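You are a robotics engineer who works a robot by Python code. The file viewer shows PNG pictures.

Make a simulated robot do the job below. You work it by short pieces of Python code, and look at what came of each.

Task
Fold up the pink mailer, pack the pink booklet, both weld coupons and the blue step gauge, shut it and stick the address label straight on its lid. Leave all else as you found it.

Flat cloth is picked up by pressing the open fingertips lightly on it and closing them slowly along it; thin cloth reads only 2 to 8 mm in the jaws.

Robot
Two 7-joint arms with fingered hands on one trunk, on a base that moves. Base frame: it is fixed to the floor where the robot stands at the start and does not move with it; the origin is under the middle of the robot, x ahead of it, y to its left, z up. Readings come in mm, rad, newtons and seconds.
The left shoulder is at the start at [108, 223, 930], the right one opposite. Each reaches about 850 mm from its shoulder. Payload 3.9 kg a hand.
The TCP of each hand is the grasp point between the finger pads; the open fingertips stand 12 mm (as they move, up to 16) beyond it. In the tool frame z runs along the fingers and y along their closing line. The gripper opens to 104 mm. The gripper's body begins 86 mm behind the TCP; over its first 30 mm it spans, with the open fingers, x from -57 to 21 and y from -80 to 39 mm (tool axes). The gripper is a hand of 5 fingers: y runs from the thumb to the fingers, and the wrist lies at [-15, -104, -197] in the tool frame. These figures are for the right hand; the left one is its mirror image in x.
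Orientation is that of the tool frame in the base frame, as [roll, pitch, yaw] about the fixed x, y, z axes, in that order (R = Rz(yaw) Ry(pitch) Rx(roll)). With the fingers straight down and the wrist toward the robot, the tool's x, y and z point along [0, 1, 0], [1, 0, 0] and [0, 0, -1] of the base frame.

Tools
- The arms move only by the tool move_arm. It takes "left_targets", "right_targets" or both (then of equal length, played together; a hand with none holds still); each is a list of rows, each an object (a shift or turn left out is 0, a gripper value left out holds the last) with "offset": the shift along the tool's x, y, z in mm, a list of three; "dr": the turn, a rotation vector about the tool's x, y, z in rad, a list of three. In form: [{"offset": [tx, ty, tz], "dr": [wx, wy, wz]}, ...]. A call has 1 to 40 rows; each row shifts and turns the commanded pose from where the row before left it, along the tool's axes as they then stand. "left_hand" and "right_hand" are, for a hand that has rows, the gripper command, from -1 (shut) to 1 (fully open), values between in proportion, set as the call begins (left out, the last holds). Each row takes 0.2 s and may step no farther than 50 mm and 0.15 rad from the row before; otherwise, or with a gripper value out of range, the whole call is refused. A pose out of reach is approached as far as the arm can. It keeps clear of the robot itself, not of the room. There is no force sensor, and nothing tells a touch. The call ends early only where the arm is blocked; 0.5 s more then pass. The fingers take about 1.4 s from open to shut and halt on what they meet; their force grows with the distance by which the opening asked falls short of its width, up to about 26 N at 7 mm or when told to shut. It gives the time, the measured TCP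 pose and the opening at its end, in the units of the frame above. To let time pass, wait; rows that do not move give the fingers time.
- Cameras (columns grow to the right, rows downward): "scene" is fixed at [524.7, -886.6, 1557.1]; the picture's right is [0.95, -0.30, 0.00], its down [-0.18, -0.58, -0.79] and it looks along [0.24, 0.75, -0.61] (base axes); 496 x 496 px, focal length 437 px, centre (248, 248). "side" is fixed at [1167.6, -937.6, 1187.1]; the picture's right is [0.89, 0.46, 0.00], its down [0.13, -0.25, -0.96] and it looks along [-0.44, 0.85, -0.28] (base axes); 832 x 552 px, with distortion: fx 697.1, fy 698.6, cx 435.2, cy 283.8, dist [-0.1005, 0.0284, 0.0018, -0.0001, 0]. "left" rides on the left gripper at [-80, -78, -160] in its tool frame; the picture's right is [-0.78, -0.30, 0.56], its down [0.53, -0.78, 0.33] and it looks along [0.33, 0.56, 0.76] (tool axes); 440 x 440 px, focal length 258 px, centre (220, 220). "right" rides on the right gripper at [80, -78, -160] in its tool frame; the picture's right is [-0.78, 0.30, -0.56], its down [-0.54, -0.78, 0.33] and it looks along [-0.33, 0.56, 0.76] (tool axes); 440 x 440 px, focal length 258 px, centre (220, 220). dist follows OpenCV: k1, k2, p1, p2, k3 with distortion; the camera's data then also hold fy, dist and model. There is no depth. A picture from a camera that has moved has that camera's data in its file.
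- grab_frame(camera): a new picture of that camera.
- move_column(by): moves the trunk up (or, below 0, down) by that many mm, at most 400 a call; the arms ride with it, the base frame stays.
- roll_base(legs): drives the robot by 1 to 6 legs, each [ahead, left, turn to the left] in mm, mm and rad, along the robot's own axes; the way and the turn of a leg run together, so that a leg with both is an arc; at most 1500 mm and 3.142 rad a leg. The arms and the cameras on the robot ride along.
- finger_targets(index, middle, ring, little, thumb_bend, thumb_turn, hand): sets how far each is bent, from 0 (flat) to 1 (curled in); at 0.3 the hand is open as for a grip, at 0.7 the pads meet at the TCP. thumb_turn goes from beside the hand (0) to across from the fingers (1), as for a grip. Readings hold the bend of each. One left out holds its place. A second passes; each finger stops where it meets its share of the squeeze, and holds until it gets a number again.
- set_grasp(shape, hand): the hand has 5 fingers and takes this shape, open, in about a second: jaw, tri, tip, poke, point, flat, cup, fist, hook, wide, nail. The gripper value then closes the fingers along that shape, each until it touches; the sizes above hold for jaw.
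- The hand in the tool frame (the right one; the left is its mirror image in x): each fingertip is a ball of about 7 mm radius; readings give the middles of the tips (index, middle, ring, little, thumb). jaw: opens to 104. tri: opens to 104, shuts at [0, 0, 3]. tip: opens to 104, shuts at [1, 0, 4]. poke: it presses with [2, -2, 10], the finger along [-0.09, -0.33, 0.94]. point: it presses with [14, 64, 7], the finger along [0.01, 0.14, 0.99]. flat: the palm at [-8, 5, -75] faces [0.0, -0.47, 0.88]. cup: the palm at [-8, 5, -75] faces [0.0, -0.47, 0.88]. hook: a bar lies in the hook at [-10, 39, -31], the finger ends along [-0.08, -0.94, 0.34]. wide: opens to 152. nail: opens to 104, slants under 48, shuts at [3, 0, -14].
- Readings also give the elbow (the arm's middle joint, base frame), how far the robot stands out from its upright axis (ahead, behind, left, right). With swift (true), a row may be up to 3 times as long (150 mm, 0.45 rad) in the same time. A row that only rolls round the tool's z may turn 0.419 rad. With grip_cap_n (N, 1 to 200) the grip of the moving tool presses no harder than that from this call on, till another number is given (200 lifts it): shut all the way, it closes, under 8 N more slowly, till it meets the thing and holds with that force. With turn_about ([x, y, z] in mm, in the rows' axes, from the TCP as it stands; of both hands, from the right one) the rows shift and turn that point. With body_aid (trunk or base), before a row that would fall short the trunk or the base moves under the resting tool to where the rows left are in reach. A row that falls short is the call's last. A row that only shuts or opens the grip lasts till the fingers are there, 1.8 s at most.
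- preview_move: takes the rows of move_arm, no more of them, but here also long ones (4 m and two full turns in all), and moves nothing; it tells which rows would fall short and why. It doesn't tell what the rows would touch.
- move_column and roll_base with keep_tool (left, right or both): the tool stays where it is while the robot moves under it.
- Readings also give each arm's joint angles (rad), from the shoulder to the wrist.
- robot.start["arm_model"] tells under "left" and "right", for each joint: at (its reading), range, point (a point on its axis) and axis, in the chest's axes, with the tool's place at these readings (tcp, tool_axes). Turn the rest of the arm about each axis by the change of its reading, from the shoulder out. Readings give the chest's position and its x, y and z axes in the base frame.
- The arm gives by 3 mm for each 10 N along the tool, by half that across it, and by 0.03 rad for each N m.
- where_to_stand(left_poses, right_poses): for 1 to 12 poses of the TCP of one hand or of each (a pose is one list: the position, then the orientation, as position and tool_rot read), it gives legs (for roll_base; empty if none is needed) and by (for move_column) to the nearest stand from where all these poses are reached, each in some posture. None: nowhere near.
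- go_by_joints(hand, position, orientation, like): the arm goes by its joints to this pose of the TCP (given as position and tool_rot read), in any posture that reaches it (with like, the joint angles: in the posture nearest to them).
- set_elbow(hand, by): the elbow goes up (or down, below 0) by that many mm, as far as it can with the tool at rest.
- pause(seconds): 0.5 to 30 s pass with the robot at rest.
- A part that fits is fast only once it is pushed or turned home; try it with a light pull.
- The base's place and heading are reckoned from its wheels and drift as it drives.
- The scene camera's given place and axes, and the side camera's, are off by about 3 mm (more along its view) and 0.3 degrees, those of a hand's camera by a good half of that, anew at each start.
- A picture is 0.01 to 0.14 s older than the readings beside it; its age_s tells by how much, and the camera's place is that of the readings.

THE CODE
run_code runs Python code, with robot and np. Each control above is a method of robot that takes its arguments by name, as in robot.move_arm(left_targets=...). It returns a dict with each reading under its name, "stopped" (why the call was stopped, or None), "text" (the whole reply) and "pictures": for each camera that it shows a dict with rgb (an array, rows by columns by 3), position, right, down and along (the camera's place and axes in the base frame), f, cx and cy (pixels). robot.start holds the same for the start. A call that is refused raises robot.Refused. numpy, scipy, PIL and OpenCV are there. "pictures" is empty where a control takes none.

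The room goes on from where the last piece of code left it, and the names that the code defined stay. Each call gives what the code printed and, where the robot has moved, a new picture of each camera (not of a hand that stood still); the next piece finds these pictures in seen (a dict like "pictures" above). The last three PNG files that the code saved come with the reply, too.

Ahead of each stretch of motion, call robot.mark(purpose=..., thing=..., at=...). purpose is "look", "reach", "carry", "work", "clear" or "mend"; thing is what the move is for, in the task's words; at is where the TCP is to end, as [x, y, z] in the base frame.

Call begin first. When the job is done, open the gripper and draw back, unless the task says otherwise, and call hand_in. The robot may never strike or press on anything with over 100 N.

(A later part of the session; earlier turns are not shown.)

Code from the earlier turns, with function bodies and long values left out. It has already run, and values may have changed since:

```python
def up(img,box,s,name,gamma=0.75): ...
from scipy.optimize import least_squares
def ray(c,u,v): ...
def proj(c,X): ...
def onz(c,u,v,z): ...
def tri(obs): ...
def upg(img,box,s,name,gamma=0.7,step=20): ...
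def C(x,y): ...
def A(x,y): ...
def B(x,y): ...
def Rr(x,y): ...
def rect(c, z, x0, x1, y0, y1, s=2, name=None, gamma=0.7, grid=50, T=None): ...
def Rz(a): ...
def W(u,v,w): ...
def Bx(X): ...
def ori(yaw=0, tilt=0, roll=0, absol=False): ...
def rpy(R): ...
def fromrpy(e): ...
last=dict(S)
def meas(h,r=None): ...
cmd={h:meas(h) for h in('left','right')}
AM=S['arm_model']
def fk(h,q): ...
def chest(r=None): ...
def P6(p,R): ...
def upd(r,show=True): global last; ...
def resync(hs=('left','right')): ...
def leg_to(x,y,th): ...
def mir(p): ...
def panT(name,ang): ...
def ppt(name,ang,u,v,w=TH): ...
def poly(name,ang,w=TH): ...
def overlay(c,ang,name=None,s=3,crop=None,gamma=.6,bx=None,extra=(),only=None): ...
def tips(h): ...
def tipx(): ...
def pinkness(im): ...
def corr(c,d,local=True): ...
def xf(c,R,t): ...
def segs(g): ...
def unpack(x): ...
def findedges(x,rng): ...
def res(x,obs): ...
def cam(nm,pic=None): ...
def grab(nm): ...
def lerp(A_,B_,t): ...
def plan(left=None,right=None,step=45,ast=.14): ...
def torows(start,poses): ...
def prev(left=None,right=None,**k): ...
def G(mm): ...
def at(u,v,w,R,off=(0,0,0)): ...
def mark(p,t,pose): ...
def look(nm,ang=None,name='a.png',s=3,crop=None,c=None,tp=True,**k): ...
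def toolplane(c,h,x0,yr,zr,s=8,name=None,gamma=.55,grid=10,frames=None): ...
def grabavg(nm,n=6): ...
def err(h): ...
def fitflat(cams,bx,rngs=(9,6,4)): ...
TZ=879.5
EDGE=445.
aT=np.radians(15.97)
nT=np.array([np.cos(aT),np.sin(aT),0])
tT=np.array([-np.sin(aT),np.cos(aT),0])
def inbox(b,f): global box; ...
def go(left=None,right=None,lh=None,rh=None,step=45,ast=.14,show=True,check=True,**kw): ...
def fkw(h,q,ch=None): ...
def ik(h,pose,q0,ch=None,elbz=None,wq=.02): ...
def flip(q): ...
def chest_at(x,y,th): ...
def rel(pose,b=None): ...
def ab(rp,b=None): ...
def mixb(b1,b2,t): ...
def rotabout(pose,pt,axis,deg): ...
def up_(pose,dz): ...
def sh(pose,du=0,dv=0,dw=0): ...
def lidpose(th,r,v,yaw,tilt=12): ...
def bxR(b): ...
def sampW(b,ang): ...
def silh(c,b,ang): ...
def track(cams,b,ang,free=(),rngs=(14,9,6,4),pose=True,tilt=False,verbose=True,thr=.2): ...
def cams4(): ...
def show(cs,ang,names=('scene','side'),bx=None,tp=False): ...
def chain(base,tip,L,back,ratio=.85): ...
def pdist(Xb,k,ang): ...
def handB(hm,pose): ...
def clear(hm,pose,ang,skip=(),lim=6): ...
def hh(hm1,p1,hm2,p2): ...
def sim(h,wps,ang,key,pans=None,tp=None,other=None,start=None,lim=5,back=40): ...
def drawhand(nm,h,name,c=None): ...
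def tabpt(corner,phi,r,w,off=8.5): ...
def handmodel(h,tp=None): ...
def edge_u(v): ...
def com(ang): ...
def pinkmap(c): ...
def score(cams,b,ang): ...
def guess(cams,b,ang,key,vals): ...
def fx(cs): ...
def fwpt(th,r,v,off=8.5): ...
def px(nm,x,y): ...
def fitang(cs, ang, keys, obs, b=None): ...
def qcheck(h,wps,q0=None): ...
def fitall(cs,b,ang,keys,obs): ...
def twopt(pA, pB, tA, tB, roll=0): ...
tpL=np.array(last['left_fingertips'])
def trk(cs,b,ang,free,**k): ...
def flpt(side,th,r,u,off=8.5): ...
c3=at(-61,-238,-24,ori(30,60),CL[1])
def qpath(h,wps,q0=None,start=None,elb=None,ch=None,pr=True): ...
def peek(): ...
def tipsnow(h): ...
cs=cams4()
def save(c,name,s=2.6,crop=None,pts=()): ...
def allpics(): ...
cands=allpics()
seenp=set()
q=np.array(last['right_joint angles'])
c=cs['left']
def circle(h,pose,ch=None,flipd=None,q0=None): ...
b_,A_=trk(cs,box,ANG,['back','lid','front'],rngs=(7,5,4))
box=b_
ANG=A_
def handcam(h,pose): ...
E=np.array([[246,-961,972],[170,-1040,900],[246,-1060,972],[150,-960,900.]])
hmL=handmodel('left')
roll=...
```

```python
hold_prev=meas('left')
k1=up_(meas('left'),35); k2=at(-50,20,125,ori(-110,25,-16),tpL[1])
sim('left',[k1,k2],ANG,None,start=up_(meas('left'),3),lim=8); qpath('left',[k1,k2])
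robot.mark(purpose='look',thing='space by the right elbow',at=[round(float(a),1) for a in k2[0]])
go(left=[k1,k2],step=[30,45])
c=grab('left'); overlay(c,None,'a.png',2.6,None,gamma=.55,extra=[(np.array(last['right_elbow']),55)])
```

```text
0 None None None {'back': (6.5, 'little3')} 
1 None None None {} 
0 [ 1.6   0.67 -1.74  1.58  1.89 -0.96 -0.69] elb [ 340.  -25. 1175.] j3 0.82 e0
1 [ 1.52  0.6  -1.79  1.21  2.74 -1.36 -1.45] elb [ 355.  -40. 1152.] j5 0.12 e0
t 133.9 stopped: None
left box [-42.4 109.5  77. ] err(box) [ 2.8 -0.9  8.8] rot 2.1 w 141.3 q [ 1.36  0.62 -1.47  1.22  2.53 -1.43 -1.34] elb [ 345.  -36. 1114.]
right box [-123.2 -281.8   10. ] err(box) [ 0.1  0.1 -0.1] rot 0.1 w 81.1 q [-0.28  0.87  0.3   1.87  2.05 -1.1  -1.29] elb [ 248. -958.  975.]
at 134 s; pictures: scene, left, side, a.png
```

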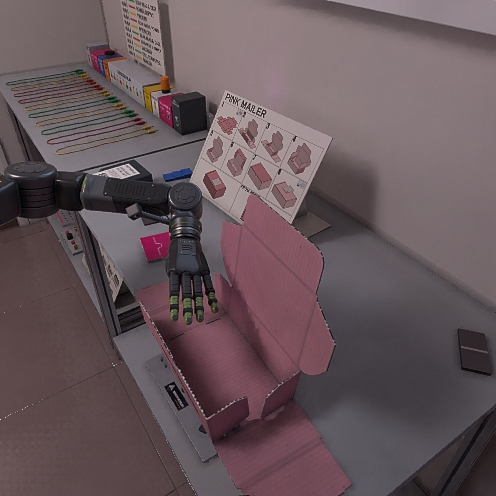

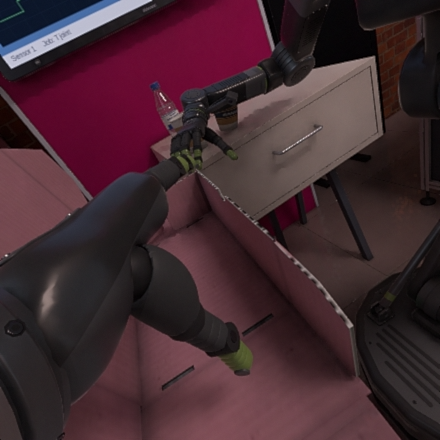

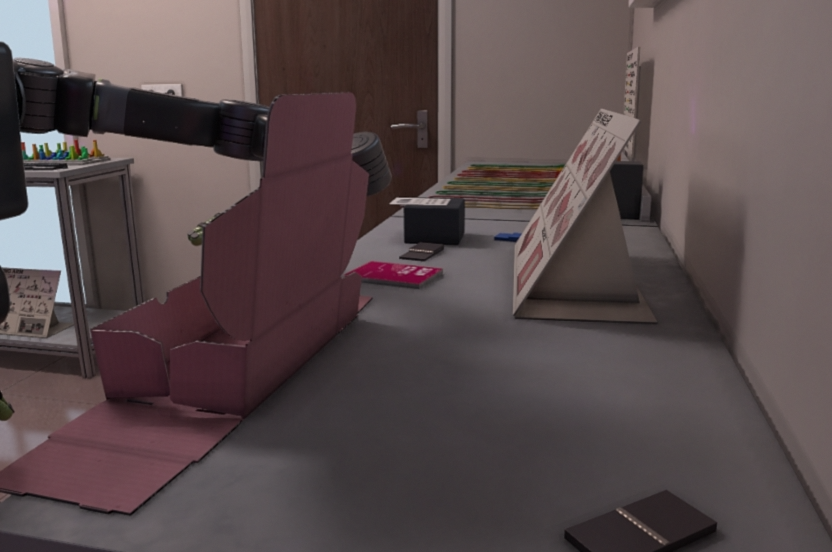

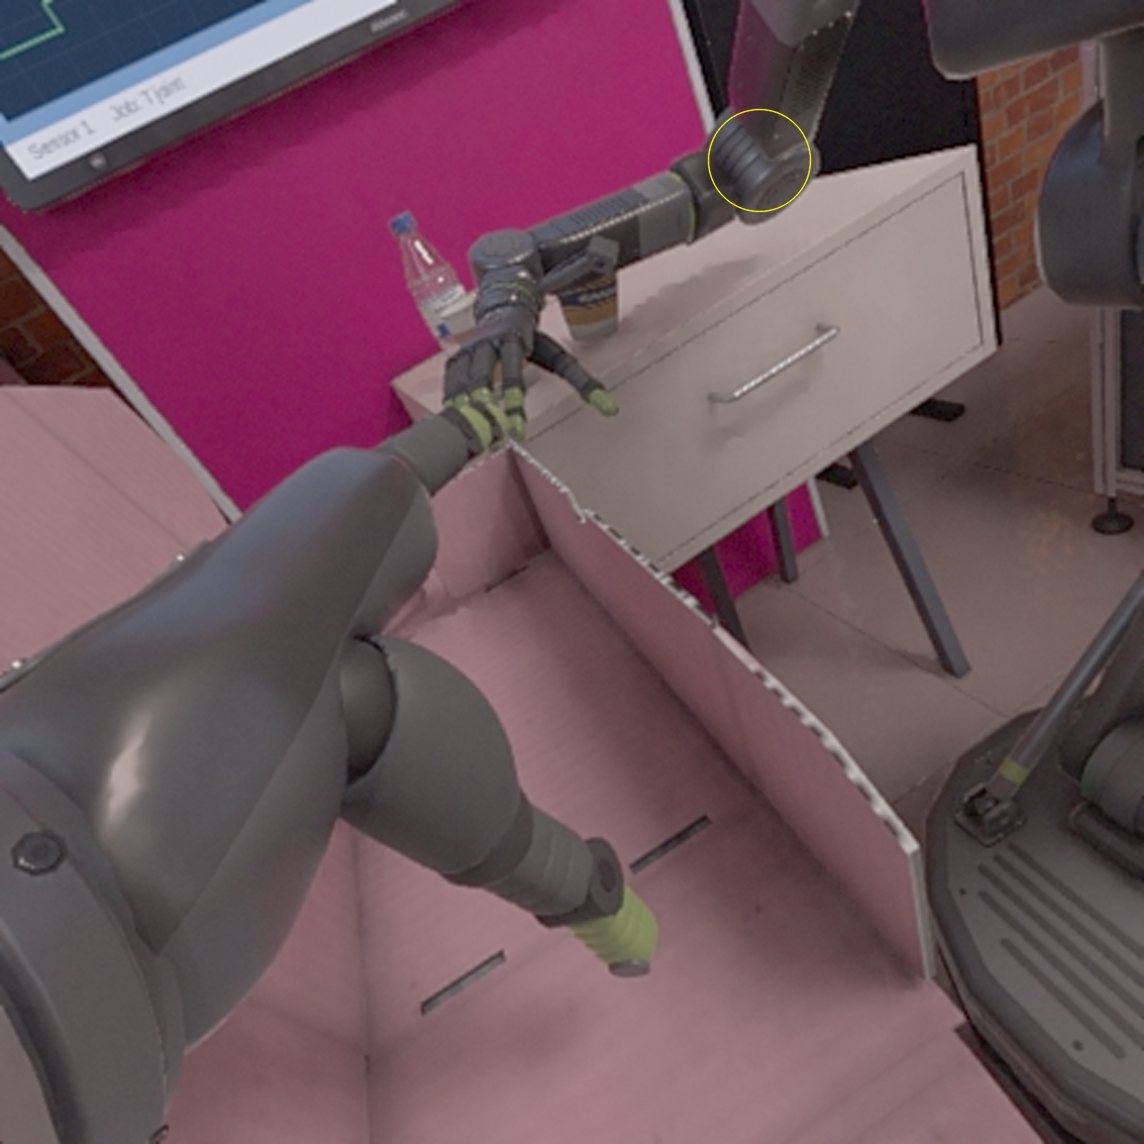

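```python
resync(['left'])
cL=c; c_old=cs['left']
def nt(X): return np.round([X@nT,X@tT,X[2]])
for nm,(x,y) in {'footA':(960,672),'footB':(788,582),'boardfoot':(828,538)}.items():
    print(nm,nt(onz(cL,*px('left',x,y),0)))
overlay(cL,None,'a.png',6,(130,40,330,220),gamma=.6)
# cabinet fit: front-left-bottom corner (n,t,z), heading, length, height, depth
def cab(x):
    o=nT*x[0]+tT*x[1]+[0,0,x[2]]; e=Rz(aT+x[3])@[-1,0,0]; b=Rz(aT+x[3])@[0,-1,0]; return lambda s,d,h:o+e*s*x[4]+b*d*x[6]+np.array([0,0,h*x[5]])
def dl(c,A,B,q):
    a,b=proj(c,A),proj(c,B); d=(b-a)/np.linalg.norm(b-a); return d[0]*(q-a)[1]-d[1]*(q-a)[0]
def f(x):
    K=cab(x); P=lambda X,Y:px('left',X,Y)
    return np.r_[proj(c_old,K(0,0,0))-P(648,124),dl(c_old,K(0,0,0),K(.2,0,0),P(787,0)),dl(c_old,K(0,0,0),K(0,0,.3),P(558,0)),
      proj(cL,K(1,0,1))-P(975,147),proj(cL,K(1,0,0))-P(999,345),proj(cL,K(0,1,1))-P(392,382),dl(cL,K(0,0,0),K(1,0,0),P(665,573)),dl(cL,K(0,0,1),K(1,0,1),P(560,418)),dl(cL,K(1,0,1),K(1,1,1),P(820,172))]
s=least_squares(f,[386,-1000,585,.5,800,280,400],x_scale=[10,10,10,.02,10,10,10]); print(s.x.round(2),s.fun.round(1)); xc=s.x; K=cab(xc)
print([nt(K(*a)) for a in((0,0,1),(1,0,1),(1,1,1),(0,1,1))])
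zt=K(0,0,1)[2]
print('cup',nt(onz(cL,*px('left',595,328),zt)),'bottle',nt(onz(cL,*px('left',465,360),zt)))
print([nt(p) for p in fkw('right',np.array(last['right_joint angles']))[2]])
```

```text
footA [ -204. -1034.     0.]
footB [ -184. -1514.     0.]
boardfoot [ -359. -1568.     0.]
[ 3.9791e+02 -8.7719e+02  6.7284e+02  2.0000e-02  6.0961e+02  2.1874e+02
  5.4897e+02] [-2.5  2.5  0.2 -3.3  1.6  0.7 -0.2 -0.3 -0.5  0.8  0.8  3.8  3.6]
[array([ 398., -877.,  892.]), array([-212., -892.,  892.]), array([ -198., -1441.,   892.]), array([  411., -1426.,   892.])]
cup [  189. -1065.   892.] bottle [  308. -1291.   892.]
[array([  29., -673., 1179.]), array([  27., -742., 1179.]), array([   4., -816., 1118.]), array([ -28., -993.,  975.]), array([   69., -1008.,   973.]), array([  274., -1006.,   995.]), array([ 300., -962.,  977.])]
at 134 s; pictures: a.png
```

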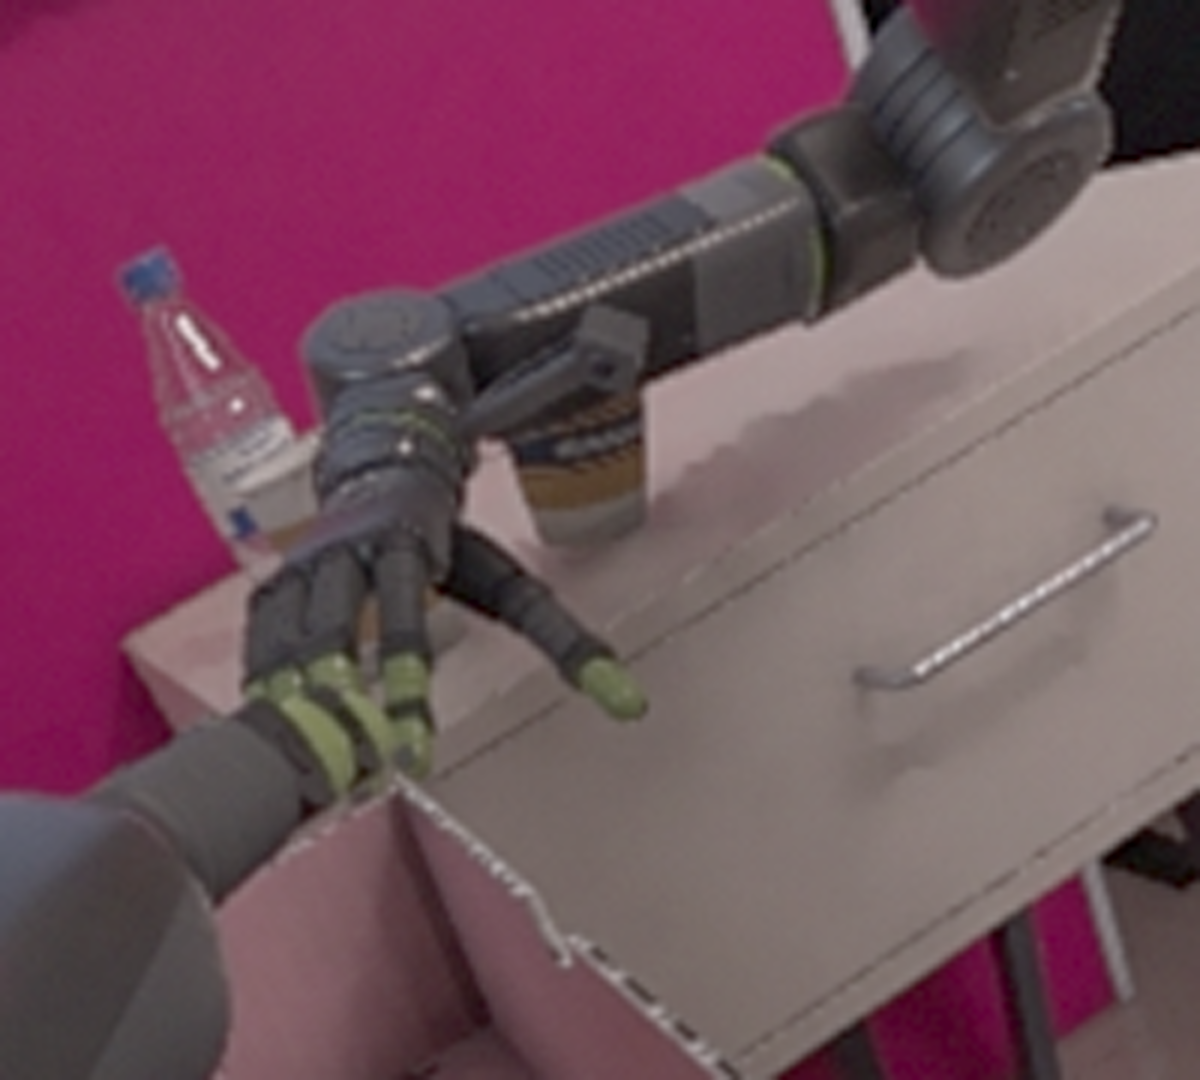

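```python
def g(x):
    K=cab(x); mid=K(.5,.5,0); return np.r_[f(x),(mid@nT-61)/10,(mid@tT+1263)/10,(x[3]-.03)/.01]
s=least_squares(g,xc,x_scale=[10,10,10,.02,10,10,10]); print(s.x.round(2),s.fun.round(1)); xc=s.x; K=cab(xc); zt=K(0,0,1)[2]
print([nt(K(*a)) for a in((0,0,1),(1,0,1),(1,1,1),(0,1,1))])
Z=lambda x,y:(130+(x+.5)/6-.5,40+(y+.5)/6-.5)
for nm,p in {'cupA':(588,532),'cupB':(425,630),'bottle':(300,610)}.items(): print(nm,nt(onz(cL,*Z(*p),zt)))
for z in(960,980,1000): print('rimB at',z,nt(onz(cL,*Z(290,465),z)))
print('post foot',nt(onz(cL,*px('left',1112,524),0)),'black foot',nt(onz(cL,*px('left',962,410),0)))
overlay(cL,None,'a.png',10,(145,80,255,175),gamma=.7)
```

```text
[ 3.9498e+02 -9.4561e+02  6.2263e+02  2.0000e-02  6.8648e+02  2.4681e+02
  6.1230e+02] [-2.6  2.   0.6 -3.5  1.7  0.6 -0.   0.4 -1.5  1.4  0.1  3.8  3.6 -0.2
  0.3 -0.6]
[array([ 395., -946.,  869.]), array([-291., -962.,  869.]), array([ -277., -1574.,   869.]), array([  410., -1558.,   869.])]
cupA [  170. -1134.   869.]
cupB [  279. -1131.   869.]
bottle [  302. -1343.   869.]
rimB at 960 [  278. -1264.   960.]
rimB at 980 [  310. -1103.   980.]
rimB at 1000 [ 341. -942. 1000.]
post foot [ -696. -1101.     0.] black foot [ -975. -1705.     0.]
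at 134 s; pictures: a.png
```

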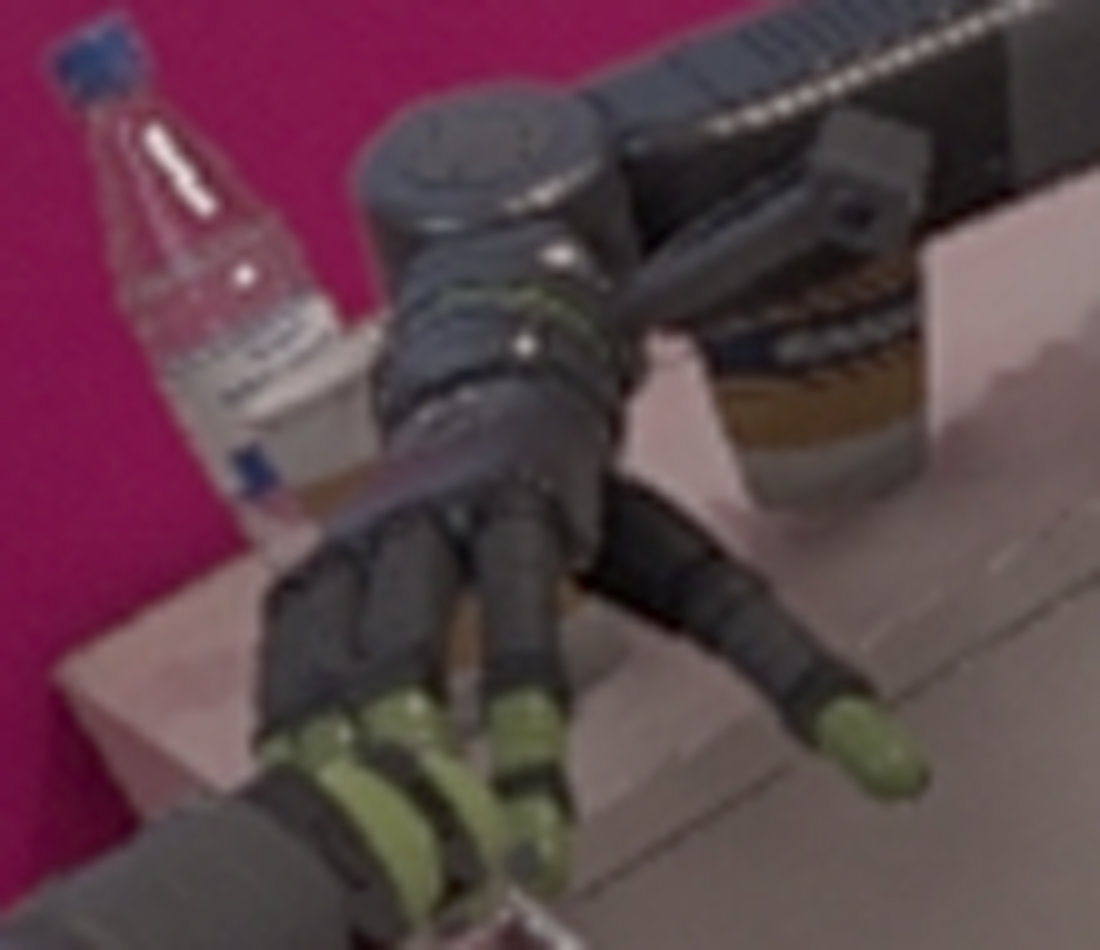

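```python
FLR=np.array([[11.6,96.6,-24.7],[-10.7,106,-20.1],[-33.6,98,-23.9],[-54.4,75.3,-37],[107.6,-46.7,-89.2]]); MX=np.array([-1,1,1]); FLL=FLR*MX
JR=np.array([[6,59,3],[-11,59,4],[-28,60,0],[-43,57,-19],[0,-60,2.]]); JS=np.array([[6,7,4],[-11,7,4],[-27,8,0],[-42,10,-12],[0,-8,3.]])
def jaw(h,mm): t=mm/104; T_=JS+(JR-JS)*t+np.array([0,0,4])*4*t*(1-t); return T_*MX if h=='left' else T_
def cabclear(h,q,ch=None):
    P_=fkw(h,q,ch)[2][3:]; P_=np.concatenate([np.linspace(P_[i],P_[i+1],5) for i in range(len(P_)-1)]); n_,t_,z_=P_@nT,P_@tT,P_[:,2]
    d=np.sqrt(np.maximum(t_+940,0)**2+np.maximum(z_-880,0)**2+np.maximum(n_-400,0)**2)-60
    d2=np.sqrt(np.maximum(t_+1080,0)**2+np.maximum(z_-1000,0)**2+np.maximum(n_-330,0)**2+np.maximum(120-n_,0)**2)-60
    return round(d.min()),round(d2.min())
box_now=dict(box)
boxP={'o':np.array([*(nT*(EDGE+39)+tT*(box['o']@tT))[:2],TZ]),'a':aT+np.radians(1)}
box=boxP; AN={**ANG,'ftR':96,'btR':83}
def leftpaths():
    s0=at(108,190,40,ori(-96,16),FLL[0]); s1=at(97,172,17,ori(-98,14),FLL[0])
    bt=[at(*tabpt('bL',ph,r,17),ori(y,14),FLL[o]) for ph,r,y,o in((5,55,-98,0),(25,55,-92,0),(45,55,-85,0),(65,55,-76,1),(85,55,-66,1),(105,52,-56,1),(120,50,-50,2),(133,50,-47,2))]
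    m=[at(5,150,22,ori(-52,15),FLL[2]),at(-40,240,28,ori(-56,17),FLL[2]),at(-98,238,22,ori(-56,18),FLL[2]),at(*tabpt('fL',0,55,17,off=20),ori(-54,18),FLL[2])]
    ft=[at(*tabpt('fL',ph,r,16.5),ori(y,t),FLL[o]) for ph,r,y,t,o in((5,55,-52,17,2),(25,58,-54,15,2),(45,58,-60,14,1),(65,56,-68,14,1),(85,54,-78,14,1),(105,48,-86,14,0),(120,48,-90,14,0),(132,48,-90,14,0))]
    return [s0,s1],bt,m,ft
s_,bt,m_,ft=leftpaths()
sim('left',bt,AN,'btL',tp=FLL,start=s_[1]); sim('left',m_,{**AN,'btL':88},None,tp=FLL,start=bt[-1]); sim('left',ft,{**AN,'btL':88},'ftL',tp=FLL,start=m_[-1])
x0,y0,th0=last['robot x, y, heading']
for back in (0,70):
    print('back',back); ch=chest_at(x0-back*nT[0],y0-back*nT[1],th0); _=qpath('left',s_+bt[1::3]+m_+ft[1::3],ch=ch)
box=box_now
```

```text
0 btL 7.5 (np.float64(0.3), 'btL', 'index3') {} 
1 btL 27.0 (np.float64(0.2), 'btL', 'index3') {} 
2 btL 46.5 (np.float64(0.3), 'btL', 'index3') {} 
3 btL 68.5 (np.float64(0.5), 'btL', 'index3') {} 
4 btL 85.0 (np.float64(0.1), 'btL', 'middle3') {} 
5 btL 104.5 (np.float64(0.3), 'btL', 'middle3') {} 
6 btL 129.5 (np.float64(0.5), 'btL', 'middle3') {'ftL': (-19.9, 'thumb1')} 
7 btL 139.0 (np.float64(0.4), 'btL', 'middle3') {'ftL': (-19.1, 'thumb1')} 
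0 None None None {'ftL': (-18.3, 'thumb1'), 'btL': (-9.3, 'ring2')} 
1 None None None {'ftL': (-8.8, 'index1')} 
2 None None None {} 
3 None None None {} 
0 ftL 6.0 (np.float64(0.1), 'ftL', 'ring3') {} 
1 ftL 26.0 (np.float64(0.3), 'ftL', 'ring3') {} 
2 ftL 45.5 (np.float64(0.1), 'ftL', 'middle3') {} 
3 ftL 65.5 (np.float64(0.4), 'ftL', 'middle3') {} 
4 ftL 85.0 (np.float64(0.2), 'ftL', 'middle3') {} 
5 ftL 106.5 (np.float64(0.0), 'ftL', 'middle3') {'btL': (-5.8, 'ring3')} 
6 ftL 119.5 (np.float64(0.4), 'ftL', 'index3') {'btL': (-8.8, 'ring2')} 
7 ftL 131.0 (np.float64(0.1), 'ftL', 'index3') {'btL': (-8.3, 'ring2')} 
back 0
0 [ 1.35  0.38 -1.48  0.13  2.42 -1.65 -1.94] elb [ 393. -102. 1102.] j4 0.09 e2
1 [ 1.32  0.41 -1.49  0.27  2.39 -1.58 -1.91] elb [ 386.  -94. 1094.] j4 0.24 e0
2 [ 1.27  0.77 -1.5   0.98  2.4  -1.22 -1.64] elb [ 301.   -9. 1099.] j5 0.46 e0
3 [ 1.17  1.17 -1.57  1.87  1.92 -0.47 -0.8 ] elb [ 184.   44. 1118.] j4 0.65 e0
4 [ 1.13  1.02 -1.6   2.15  0.51 -0.59  0.8 ] elb [ 223.   28. 1092.] j4 0.37 e0
5 [ 1.11  1.27 -1.62  2.18  0.82 -0.35  0.38] elb [ 151.   49. 1123.] j4 0.34 e0
6 [ 1.07  1.57 -1.66  2.14  2.21 -0.25 -1.14] elb [  62.   49. 1168.] j4 0.38 e0
7 [ 1.    1.68 -1.74  2.26  2.61 -0.15 -1.65] elb [  31.   42. 1186.] j4 0.25 e0
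8 [ 0.98  1.51 -1.76  2.38  0.06 -0.19  0.92] elb [  76.   51. 1153.] j4 0.13 e0
9 [ 1.05  1.45 -1.69  2.31  0.7  -0.25  0.39] elb [  96.   52. 1146.] j4 0.20 e0
10 [ 1.18  1.19 -1.57  1.84  2.16 -0.63 -1.17] elb [ 177.   46. 1122.] j4 0.67 e0
11 [ 1.22  0.97 -1.55  1.63  2.22 -0.82 -1.3 ] elb [ 244.   23. 1103.] j5 0.64 e0
back 70
0 [ 1.38  0.35 -1.5   0.13  2.42 -1.49 -1.94] elb [ 332. -128. 1110.] j4 0.09 e46
1 [ 1.35  0.32 -1.51  0.13  2.39 -1.47 -1.96] elb [ 336. -138. 1102.] j4 0.09 e43
2 [ 1.33  0.34 -1.53  0.13  2.45 -1.53 -1.9 ] elb [ 331. -133. 1095.] j4 0.09 e6
3 [ 1.25  0.28 -1.27  0.03  2.31 -1.6  -1.64] elb [ 333. -149. 1074.] j4 0.00 e107
4 [ 1.25  0.11 -0.93  0.03  1.86 -1.41 -1.28] elb [ 354. -198. 1077.] j4 0.00 e162
5 [ 1.19  0.28 -0.74  0.03  1.84 -1.61 -1.52] elb [ 327. -146. 1065.] j4 0.00 e165
6 [ 1.09  0.5  -0.47  0.03  1.75 -1.82 -1.76] elb [ 276.  -84. 1052.] j4 0.00 e165
7 [ 0.96  0.54 -0.37  0.03  1.77 -1.93 -1.87] elb [ 251.  -79. 1023.] j4 0.00 e188
8 [ 0.96  0.39 -0.29  0.03  1.67 -1.85 -1.8 ] elb [ 277. -115. 1013.] j4 0.00 e210
9 [ 1.08  0.36 -0.26  0.03  1.48 -1.77 -1.67] elb [ 298. -118. 1041.] j4 0.00 e193
10 [ 1.22  0.28 -0.23  0.03  1.26 -1.76 -1.78] elb [ 328. -136. 1079.] j4 0.00 e171
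11 [ 1.26  0.17 -0.23  0.03  1.19 -1.73 -1.84] elb [ 346. -167. 1089.] j4 0.00 e87
at 134 s; pictures: none, as the robot has not moved
```

```python
r1=sh(cmd['right'],0,35,55); r1=(r1[0],ori(66,22)); r2=at(-65,-165,150,ori(76,6))
l1=up_(cmd['left'],45); l2=at(-85,185,185,ori(-82,18),FLL[1])
q,_=qpath('right',[r1,r2]); print(cabclear('right',q)); qpath('left',[l1,l2])
sim('left',[l1,l2],ANG,None,lim=15); sim('right',[r1,r2],ANG,None,lim=15)
print(clear(handmodel('right',JR),r2,ANG,lim=30))
mark('clear','right arm away from the cabinet',r2)
go(left=[l1,l2],right=[r1,r2],step=[25,45])
upd(robot.set_grasp(shape='flat',hand='left'),False); upd(robot.set_grasp(shape='jaw',hand='right'))
print(last['left_fingertips'],last['left_bend']); print(last['right_fingertips'],last['right_bend'])
```

```text
0 [-0.04  0.93  0.22  2.07  1.78 -1.23 -0.83] elb [ 298. -962.  985.] j4 0.45 e0
1 [ 0.78  0.59 -0.2   1.93  1.47 -1.81 -0.47] elb [ 469. -831.  991.] j6 0.20 e0
(51, 93)
0 [ 1.42  0.64 -1.43  1.25  2.55 -1.46 -1.25] elb [ 344.  -34. 1132.] j5 0.31 e0
1 [ 1.41  1.4  -1.39  1.88  2.41 -1.09 -1.2 ] elb [ 119.   55. 1169.] j5 0.46 e0
0 None None None {} 
1 None None None {} 
0 None None None {} 
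1 None None None {} 
{}
t 137.0 stopped: None
left box [-106.5  275.9  134.9] err(box) [ 2.3 -1.3  1.8] rot 0.4 w 141.3 q [ 1.33  1.39 -1.28  1.88  2.37 -1.1  -1.16] elb [ 123.   58. 1165.]
right box [ -66.  -162.8  153.6] err(box) [-1.   2.2  3.6] rot 0.1 w 79.8 q [ 0.93  0.87 -0.52  1.94  1.67 -1.49 -0.46] elb [ 466. -894. 1057.]
t 138.8 stopped: None
left box [-106.4  275.8  134.9] err(box) [ 2.3 -1.4  1.8] rot 0.4 w 0.0 q [ 1.33  1.39 -1.28  1.88  2.37 -1.1  -1.16] elb [ 121.   57. 1164.]
right box [ -65.9 -162.8  153.5] err(box) [-0.9  2.2  3.5] rot 0.1 w 98.7 q [ 0.93  0.87 -0.52  1.94  1.67 -1.49 -0.46] elb [ 466. -894. 1057.]
[[-11.2, 93.0, -21.5], [11.1, 105.9, -18.9], [32.9, 97.9, -22.8], [55.7, 74.2, -35.8], [-42.2, 56.2, -47.0]] [0.01, 0.0, 0.0, 0.01, 0.32, 0.0]
[[6.4, 59.2, 2.4], [-10.4, 59.1, 4.2], [-27.5, 60.3, 0.0], [-43.9, 56.7, -19.2], [3.5, -59.0, 2.3]] [0.31, 0.3, 0.3, 0.3, 0.21, 0.95]
at 139 s; pictures: scene, right, left, side
```

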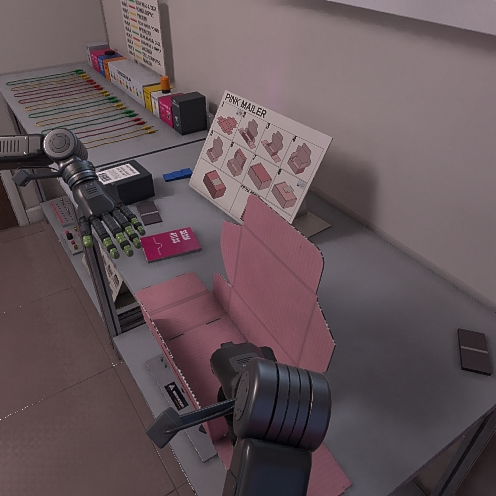

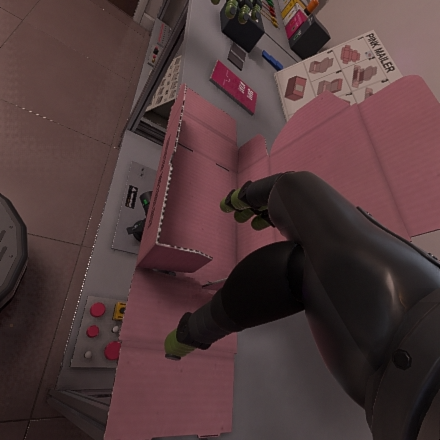

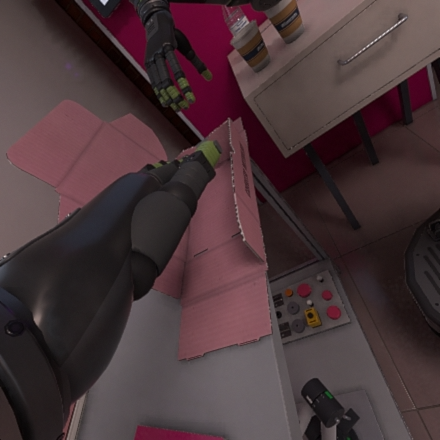

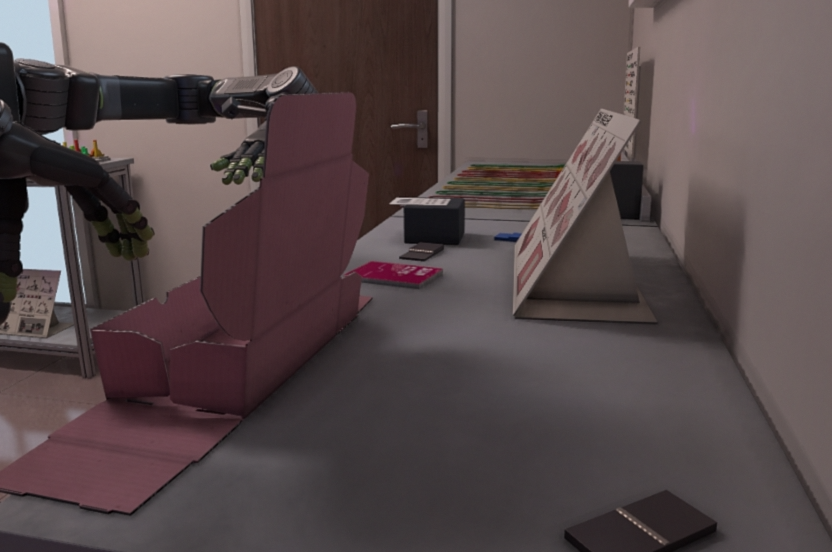

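```python
resync()
cs=cams4(); b_,A_=trk(cs,box,ANG,['back','lid','front'],rngs=(7,5,4)); box=b_; ANG=A_
FLL=np.array(last['left_fingertips']); FLL[:4]=(FLR*MX)[:4]
hmJ=handmodel('right',JR)
Rp=ori(91,0,13)
p1=at(-45,60,105,ori(86,2,8),JR[0]); p2=at(-58,68,45,Rp,JR[0]); p3=at(-69,68,19,Rp,JR[0])
print(Bx(JR@p3[1].T+p3[0]).round(1), clear(hmJ,p3,ANG,lim=10))
b0=dict(box); boxP={'o':np.array([*(nT*(EDGE+38)+tT*(box['o']@tT))[:2],TZ]),'a':aT+np.radians(1)}
p4=ab(rel(p3),boxP)
sim('right',[p1,p2,p3],ANG,None,tp=JR,lim=8)
box=boxP
J7=jaw('right',72); Rh=ori(84,0)
h1=at(-30,10,22,ori(87,0,6),J7[0]); h2=at(-4,0,16,Rh,J7[0]); h3=at(-4,0,9-7,Rh,J7[0]); hc=at(-4,0,10,Rh,J7[0])
print(Bx(J7@hc[1].T+hc[0]).round(1), clear(handmodel('right',J7),hc,ANG,lim=20))
oth=(handmodel('right',J7),hc)
f0=at(-125,185,70,ori(-66,20),FLL[2]); f1=at(*tabpt('fL',0,55,17,off=22),ori(-60,20),FLL[2])
ft=[at(*tabpt('fL',ph,r,16.5),ori(y,t),FLL[o]) for ph,r,y,t,o in((5,55,-58,18,2),(25,58,-58,15,2),(45,58,-62,14,1),(65,56,-70,14,1),(85,54,-78,14,1),(105,48,-86,14,0),(120,48,-90,14,0),(132,48,-90,14,0))]
m_=[at(-20,150,22,ori(-88,14),FLL[1]),at(40,215,24,ori(-86,14),FLL[1]),at(100,212,22,ori(-86,14),FLL[0]),at(99,175,17,ori(-88,14),FLL[0])]
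bt=[at(*tabpt('bL',ph,r,17),ori(y,14),FLL[o]) for ph,r,y,o in((5,55,-88,0),(25,55,-86,0),(45,55,-82,0),(65,55,-74,1),(85,55,-65,1),(105,52,-55,1),(120,52,-48,1),(130,52,-45,1))]
sim('left',[f0,f1],ANG,None,tp=FLL,other=oth); sim('left',ft,ANG,'ftL',tp=FLL,start=f1,other=oth); sim('left',m_,{**ANG,'ftL':90},None,tp=FLL,start=ft[-1]); sim('left',bt,{**ANG,'ftL':90},'btL',tp=FLL,start=m_[-1],other=oth)
_=qpath('left',[f0,f1]+ft[1::3]+m_+bt[1::3]); q,_=qpath('right',[p1,p2,p3,p4,h1,h3]); print(cabclear('right',q))
box=b0
```

```text
track n 272 med 0.37 pose [ 631.9 -392.8   13.3] tilt  {'back': (81.6, 0.5), 'lid': (0.4, 0.7), 'front': (85.3, 0.7)}
[[-69.   68.   19. ]
 [-52.7  68.3  14.2]
 [-35.2  69.6  14.3]
 [-16.3  66.9  29.4]
 [-60.9 -50.9  18.6]] {'base': (5.0, 'middle3'), 'front': (1.8, 'index3'), 'table': (7.0, 'middle3')}
0 None None None {} 
1 None None None {} 
2 None None None {'front': (1.8, 'index3'), 'base': (5.0, 'middle3'), 'table': (7.0, 'middle3')} 
[[ -4.   -0.   10. ]
 [ 12.9  -1.8   9.3]
 [ 29.6  -2.5  13.3]
 [ 44.4  -5.5  30.2]
 [ -7.1 -87.2  11. ]] {'base': (-0.0, 'thumb3'), 'ftR': (12.4, 'thumb3'), 'table': (2.0, 'thumb3')}
0 None None None {} (197, 'middle3', 'index1')
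1 None None None {} (169, 'middle3', 'index2')
0 ftL 6.5 (np.float64(0.5), 'ftL', 'ring3') {} (158, 'middle3', 'index2')
1 ftL 26.0 (np.float64(0.2), 'ftL', 'ring3') {} (149, 'middle3', 'index2')
2 ftL 46.0 (np.float64(0.5), 'ftL', 'middle3') {} (147, 'middle3', 'index2')
3 ftL 65.5 (np.float64(0.3), 'ftL', 'middle3') {} (130, 'middle3', 'index2')
4 ftL 85.0 (np.float64(0.2), 'ftL', 'middle3') {} (111, 'middle3', 'index2')
5 ftL 106.5 (np.float64(0.0), 'ftL', 'middle3') {} (82, 'middle3', 'middle2')
6 ftL 119.0 (np.float64(0.0), 'ftL', 'index3') {} (69, 'middle3', 'middle2')
7 ftL 131.0 (np.float64(0.2), 'ftL', 'index3') {} (61, 'middle3', 'index2')
0 None None None {'ftL': (-9.8, 'middle2')} 
1 None None None {} 
2 None None None {} 
3 None None None {} 
0 btL 8.0 (np.float64(0.0), 'btL', 'index2') {} (158, 'middle3', 'ring2')
1 btL 27.0 (np.float64(0.3), 'btL', 'index3') {} (150, 'middle3', 'ring2')
2 btL 46.5 (np.float64(0.4), 'btL', 'index3') {} (139, 'middle3', 'ring2')
3 btL 69.0 (np.float64(0.2), 'btL', 'index3') {} (124, 'middle3', 'middle2')
4 btL 85.0 (np.float64(0.1), 'btL', 'middle3') {} (106, 'middle3', 'middle2')
5 btL 104.5 (np.float64(0.3), 'btL', 'middle3') {'ftL': (-7.0, 'index2')} (83, 'index3', 'middle2')
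6 btL 119.0 (np.float64(0.3), 'btL', 'middle3') {'ftL': (-9.5, 'thumb3')} (66, 'index3', 'middle2')
7 btL 128.5 (np.float64(0.1), 'btL', 'middle3') {'ftL': (-11.4, 'thumb2')} (57, 'index3', 'middle2')
0 [ 1.01  1.69 -1.61  2.38  2.25 -0.28 -1.27] elb [  29.   43. 1188.] j4 0.14 e0
1 [ 0.93  1.51 -1.69  2.3   1.37 -0.05 -0.43] elb [  73.   52. 1152.] j4 0.21 e0
2 [ 1.01  1.45 -1.62  2.27  1.16 -0.24 -0.1 ] elb [  93.   54. 1144.] j4 0.24 e0
3 [ 1.13  1.19 -1.51  1.85  2.13 -0.64 -1.14] elb [ 174.   47. 1116.] j4 0.66 e0
4 [ 1.17  0.97 -1.49  1.64  2.18 -0.84 -1.27] elb [ 241.   24. 1095.] j5 0.68 e0
5 [ 1.17  1.13 -1.49  1.64  2.28 -0.9  -1.4 ] elb [ 195.   42. 1113.] j5 0.58 e0
6 [ 1.21  1.06 -1.46  1.3   2.39 -1.1  -1.56] elb [ 217.   36. 1111.] j5 0.47 e0
7 [ 1.27  0.75 -1.45  0.79  2.39 -1.29 -1.66] elb [ 307.  -12. 1097.] j5 0.47 e0
8 [ 1.26  0.69 -1.45  0.82  2.37 -1.25 -1.64] elb [ 320.  -23. 1092.] j5 0.49 e0
9 [ 1.23  0.86 -1.46  1.14  2.35 -1.09 -1.52] elb [ 274.    9. 1096.] j5 0.51 e0
10 [ 1.14  1.17 -1.52  1.89  1.85 -0.47 -0.73] elb [ 179.   45. 1113.] j4 0.63 e0
11 [ 1.09  1.07 -1.56  2.15  0.54 -0.58  0.77] elb [ 206.   34. 1093.] j4 0.37 e0
0 [ 1.06  0.35 -0.77  1.61  1.46 -1.58 -0.43] elb [ 519. -737. 1028.] j6 0.43 e0
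1 [ 1.    0.3  -0.82  1.48  1.47 -1.59 -0.56] elb [ 510. -721. 1009.] j6 0.42 e0
2 [ 0.95  0.32 -0.85  1.51  1.45 -1.54 -0.58] elb [ 501. -730.  996.] j6 0.46 e0
3 [ 0.93  0.34 -0.85  1.56  1.47 -1.57 -0.6 ] elb [ 498. -736.  992.] j6 0.43 e0
4 [ 0.94  0.43 -0.8   1.58  1.43 -1.53 -0.67] elb [ 499. -765. 1001.] j6 0.48 e0
5 [ 0.91  0.45 -0.8   1.58  1.35 -1.43 -0.71] elb [ 493. -774.  995.] j6 0.58 e0
(70, 140)
at 139 s; pictures: none, as the robot has not moved
```

```python
Rp=ori(87.5,0,13)
p1=at(-45,60,105,ori(85,2,8),JR[0]); p2=at(-58,68,45,Rp,JR[0]); p3=at(-68,68,19,Rp,JR[0]); print(Bx(JR@p3[1].T+p3[0]).round(1))
p3b=at(-71,68,19,Rp,JR[0]); p4=ab(rel(p3b),boxP)
f00=at(-150,215,110,ori(-72,20),FLL[2])
mark('carry','pink mailer, drawn to the table edge',p4)
go(right=[p1,p2,p3,p4],left=[lerp(cmd['left'],f00,.6),f00],step=[48,35,16,10])
cs=cams4(); b_,A_=trk(cs,boxP,ANG,['back','lid','front'],rngs=(12,7,5,4)); box=b_; ANG=A_
show(cs,ANG,('scene',),tp=True)
print([ (v,round(edge_u(v))) for v in(-280,-200,-120,0,120,200,280)]); print(last['left_fingertips'],last['right_fingertips'])
```

```text
[[-68.   68.   19. ]
 [-51.7  67.3  14.2]
 [-34.2  67.5  14.3]
 [-15.4  63.7  29.4]
 [-67.1 -51.2  18.6]]
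t 142.4 stopped: None
left box [-209.3  283.4   50.9] err(box) [-1.4 -1.1 -3.1] rot 0.4 w 0.0 q [ 1.1   1.75 -1.48  2.22  2.49 -0.7  -1.48] elb [  19.   40. 1196.]
right box [-84.4   4.   17.4] err(box) [-0.5  0.3 -3.2] rot 0.5 w 98.1 q [ 0.93  0.4  -0.9   1.64  1.48 -1.49 -0.53] elb [ 498. -757.  994.]
track n 238 med 0.45 pose [ 617.2 -398.6   16.6] tilt  {'back': (81.9, 0.5), 'lid': (1.3, 0.7), 'front': (85.6, 1.0)}
[(-280, -42), (-200, -41), (-120, -40), (0, -39), (120, -37), (200, -36), (280, -35)]
[[-10.9, 92.9, -19.6], [11.1, 105.9, -18.9], [32.4, 96.9, -24.6], [55.7, 74.2, -35.8], [-41.2, 55.8, -47.1]] [[5.4, 56.3, 4.0], [-10.4, 59.1, 4.2], [-27.5, 60.3, 0.0], [-42.6, 57.3, -18.8], [0.6, -58.7, 1.2]]
at 143 s; pictures: scene, right, left, side, a.png
```

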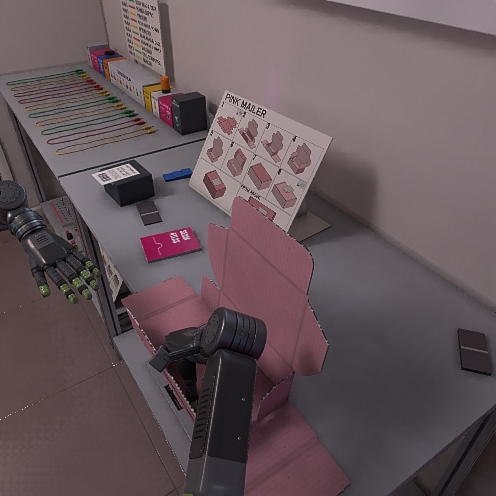

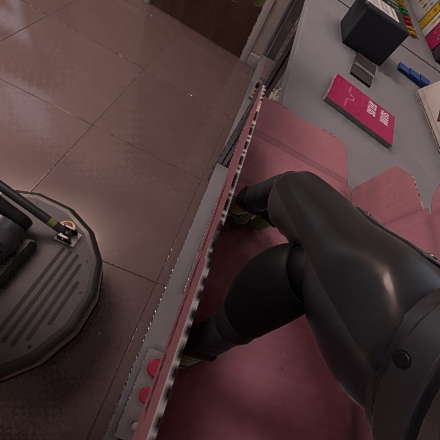

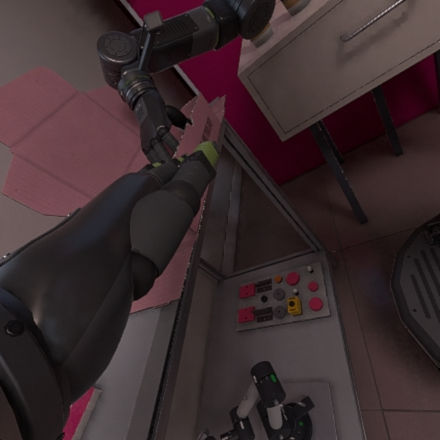

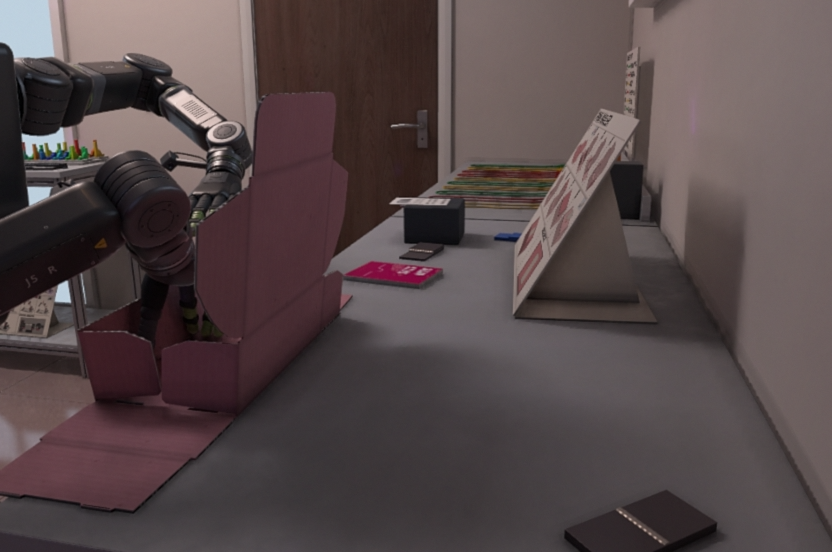

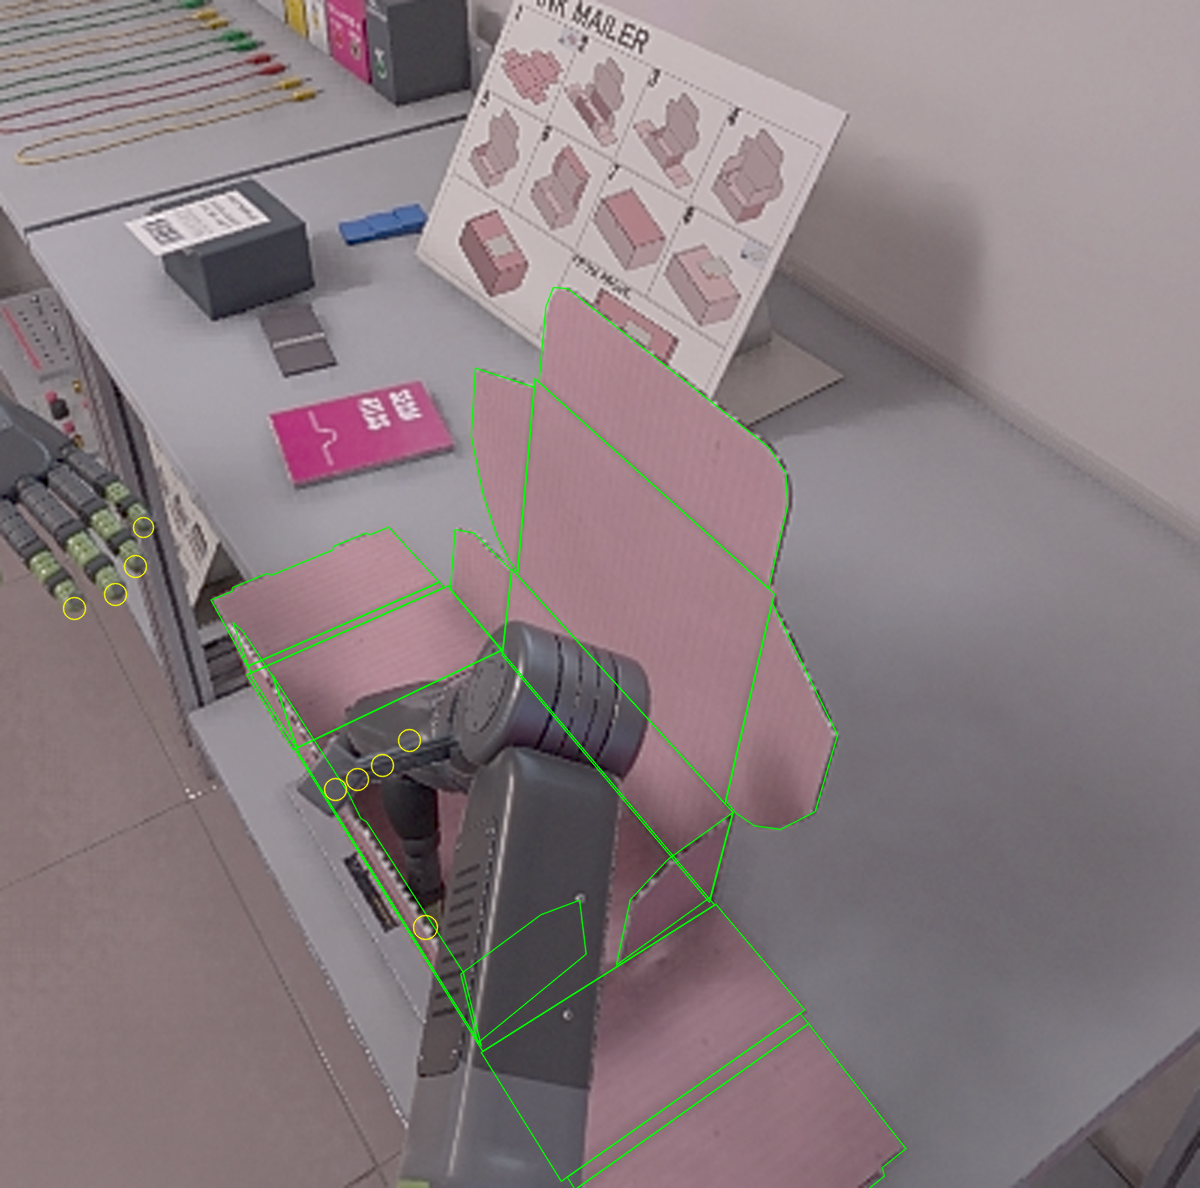

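```python
Rh=ori(84,0)
h1=at(-35,20,24,ori(86,0,7),J7[0]); h2=at(-4,0,19,Rh,J7[0]); h3=at(-4,0,10-9,Rh,J7[0]); h3=(h3[0],ori(84,-2))
f1=at(*tabpt('fL',0,55,20,off=22),ori(-60,20),FLL[2])
f0=at(-122,185,60,ori(-64,20),FLL[2])
mark('reach','pink mailer, held down',h3)
go(right=[h1,h2,h3],left=[lerp(cmd['left'],f0,.6),f0,f1],rh=G(72),step=[25,20,8+8])
cs=cams4(); b_,A_=trk(cs,box,ANG,['back','lid','front'],rngs=(7,5,4)); box=b_; ANG=A_
show(cs,ANG,('scene','right'),tp=True)
print(Bx(tips('right')).round(1)); print(Bx(tips('left')).round(1)); print(last['right_fingertips'],last['right_bend'])
```

```text
t 146.3 stopped: None
left box [-171.5  230.   -37.2] err(box) [-0.9  2.1 -1.2] rot 0.4 w 0.0 q [ 0.85  1.52 -1.59  2.31  1.52 -0.06 -0.58] elb [  72.   52. 1153.]
right box [ -1.4 -42.1  15.7] err(box) [1.2 1.3 8. ] rot 2.0 w 71.8 q [ 0.94  0.49 -0.85  1.61  1.37 -1.39 -0.69] elb [ 500. -783. 1005.]
track n 284 med 0.48 pose [ 616.9 -398.3   16.6] tilt  {'back': (82.1, 0.5), 'lid': (0.9, 0.7), 'front': (81.2, 0.7)}
[[ -2.4   1.2  11.2]
 [ 14.7  -2.   12.1]
 [ 30.   -0.7  15.9]
 [ 44.9  -1.   30.3]
 [ -6.2 -86.5  12.3]]
[[-141.4  155.1   14.2]
 [-115.3  154.9   17.4]
 [-102.1  174.6   19.6]
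 [ -94.5  208.    22.2]
 [-189.   177.9   26.4]]
[[5.8, 43.3, 4.2], [-11.5, 41.9, 3.6], [-26.7, 44.7, 0.1], [-41.8, 45.9, -14.1], [0.6, -44.3, 3.6]] [0.42, 0.43, 0.42, 0.42, 0.42, 0.99]
at 146 s; pictures: scene, right, left, side, a.png, b.png
```

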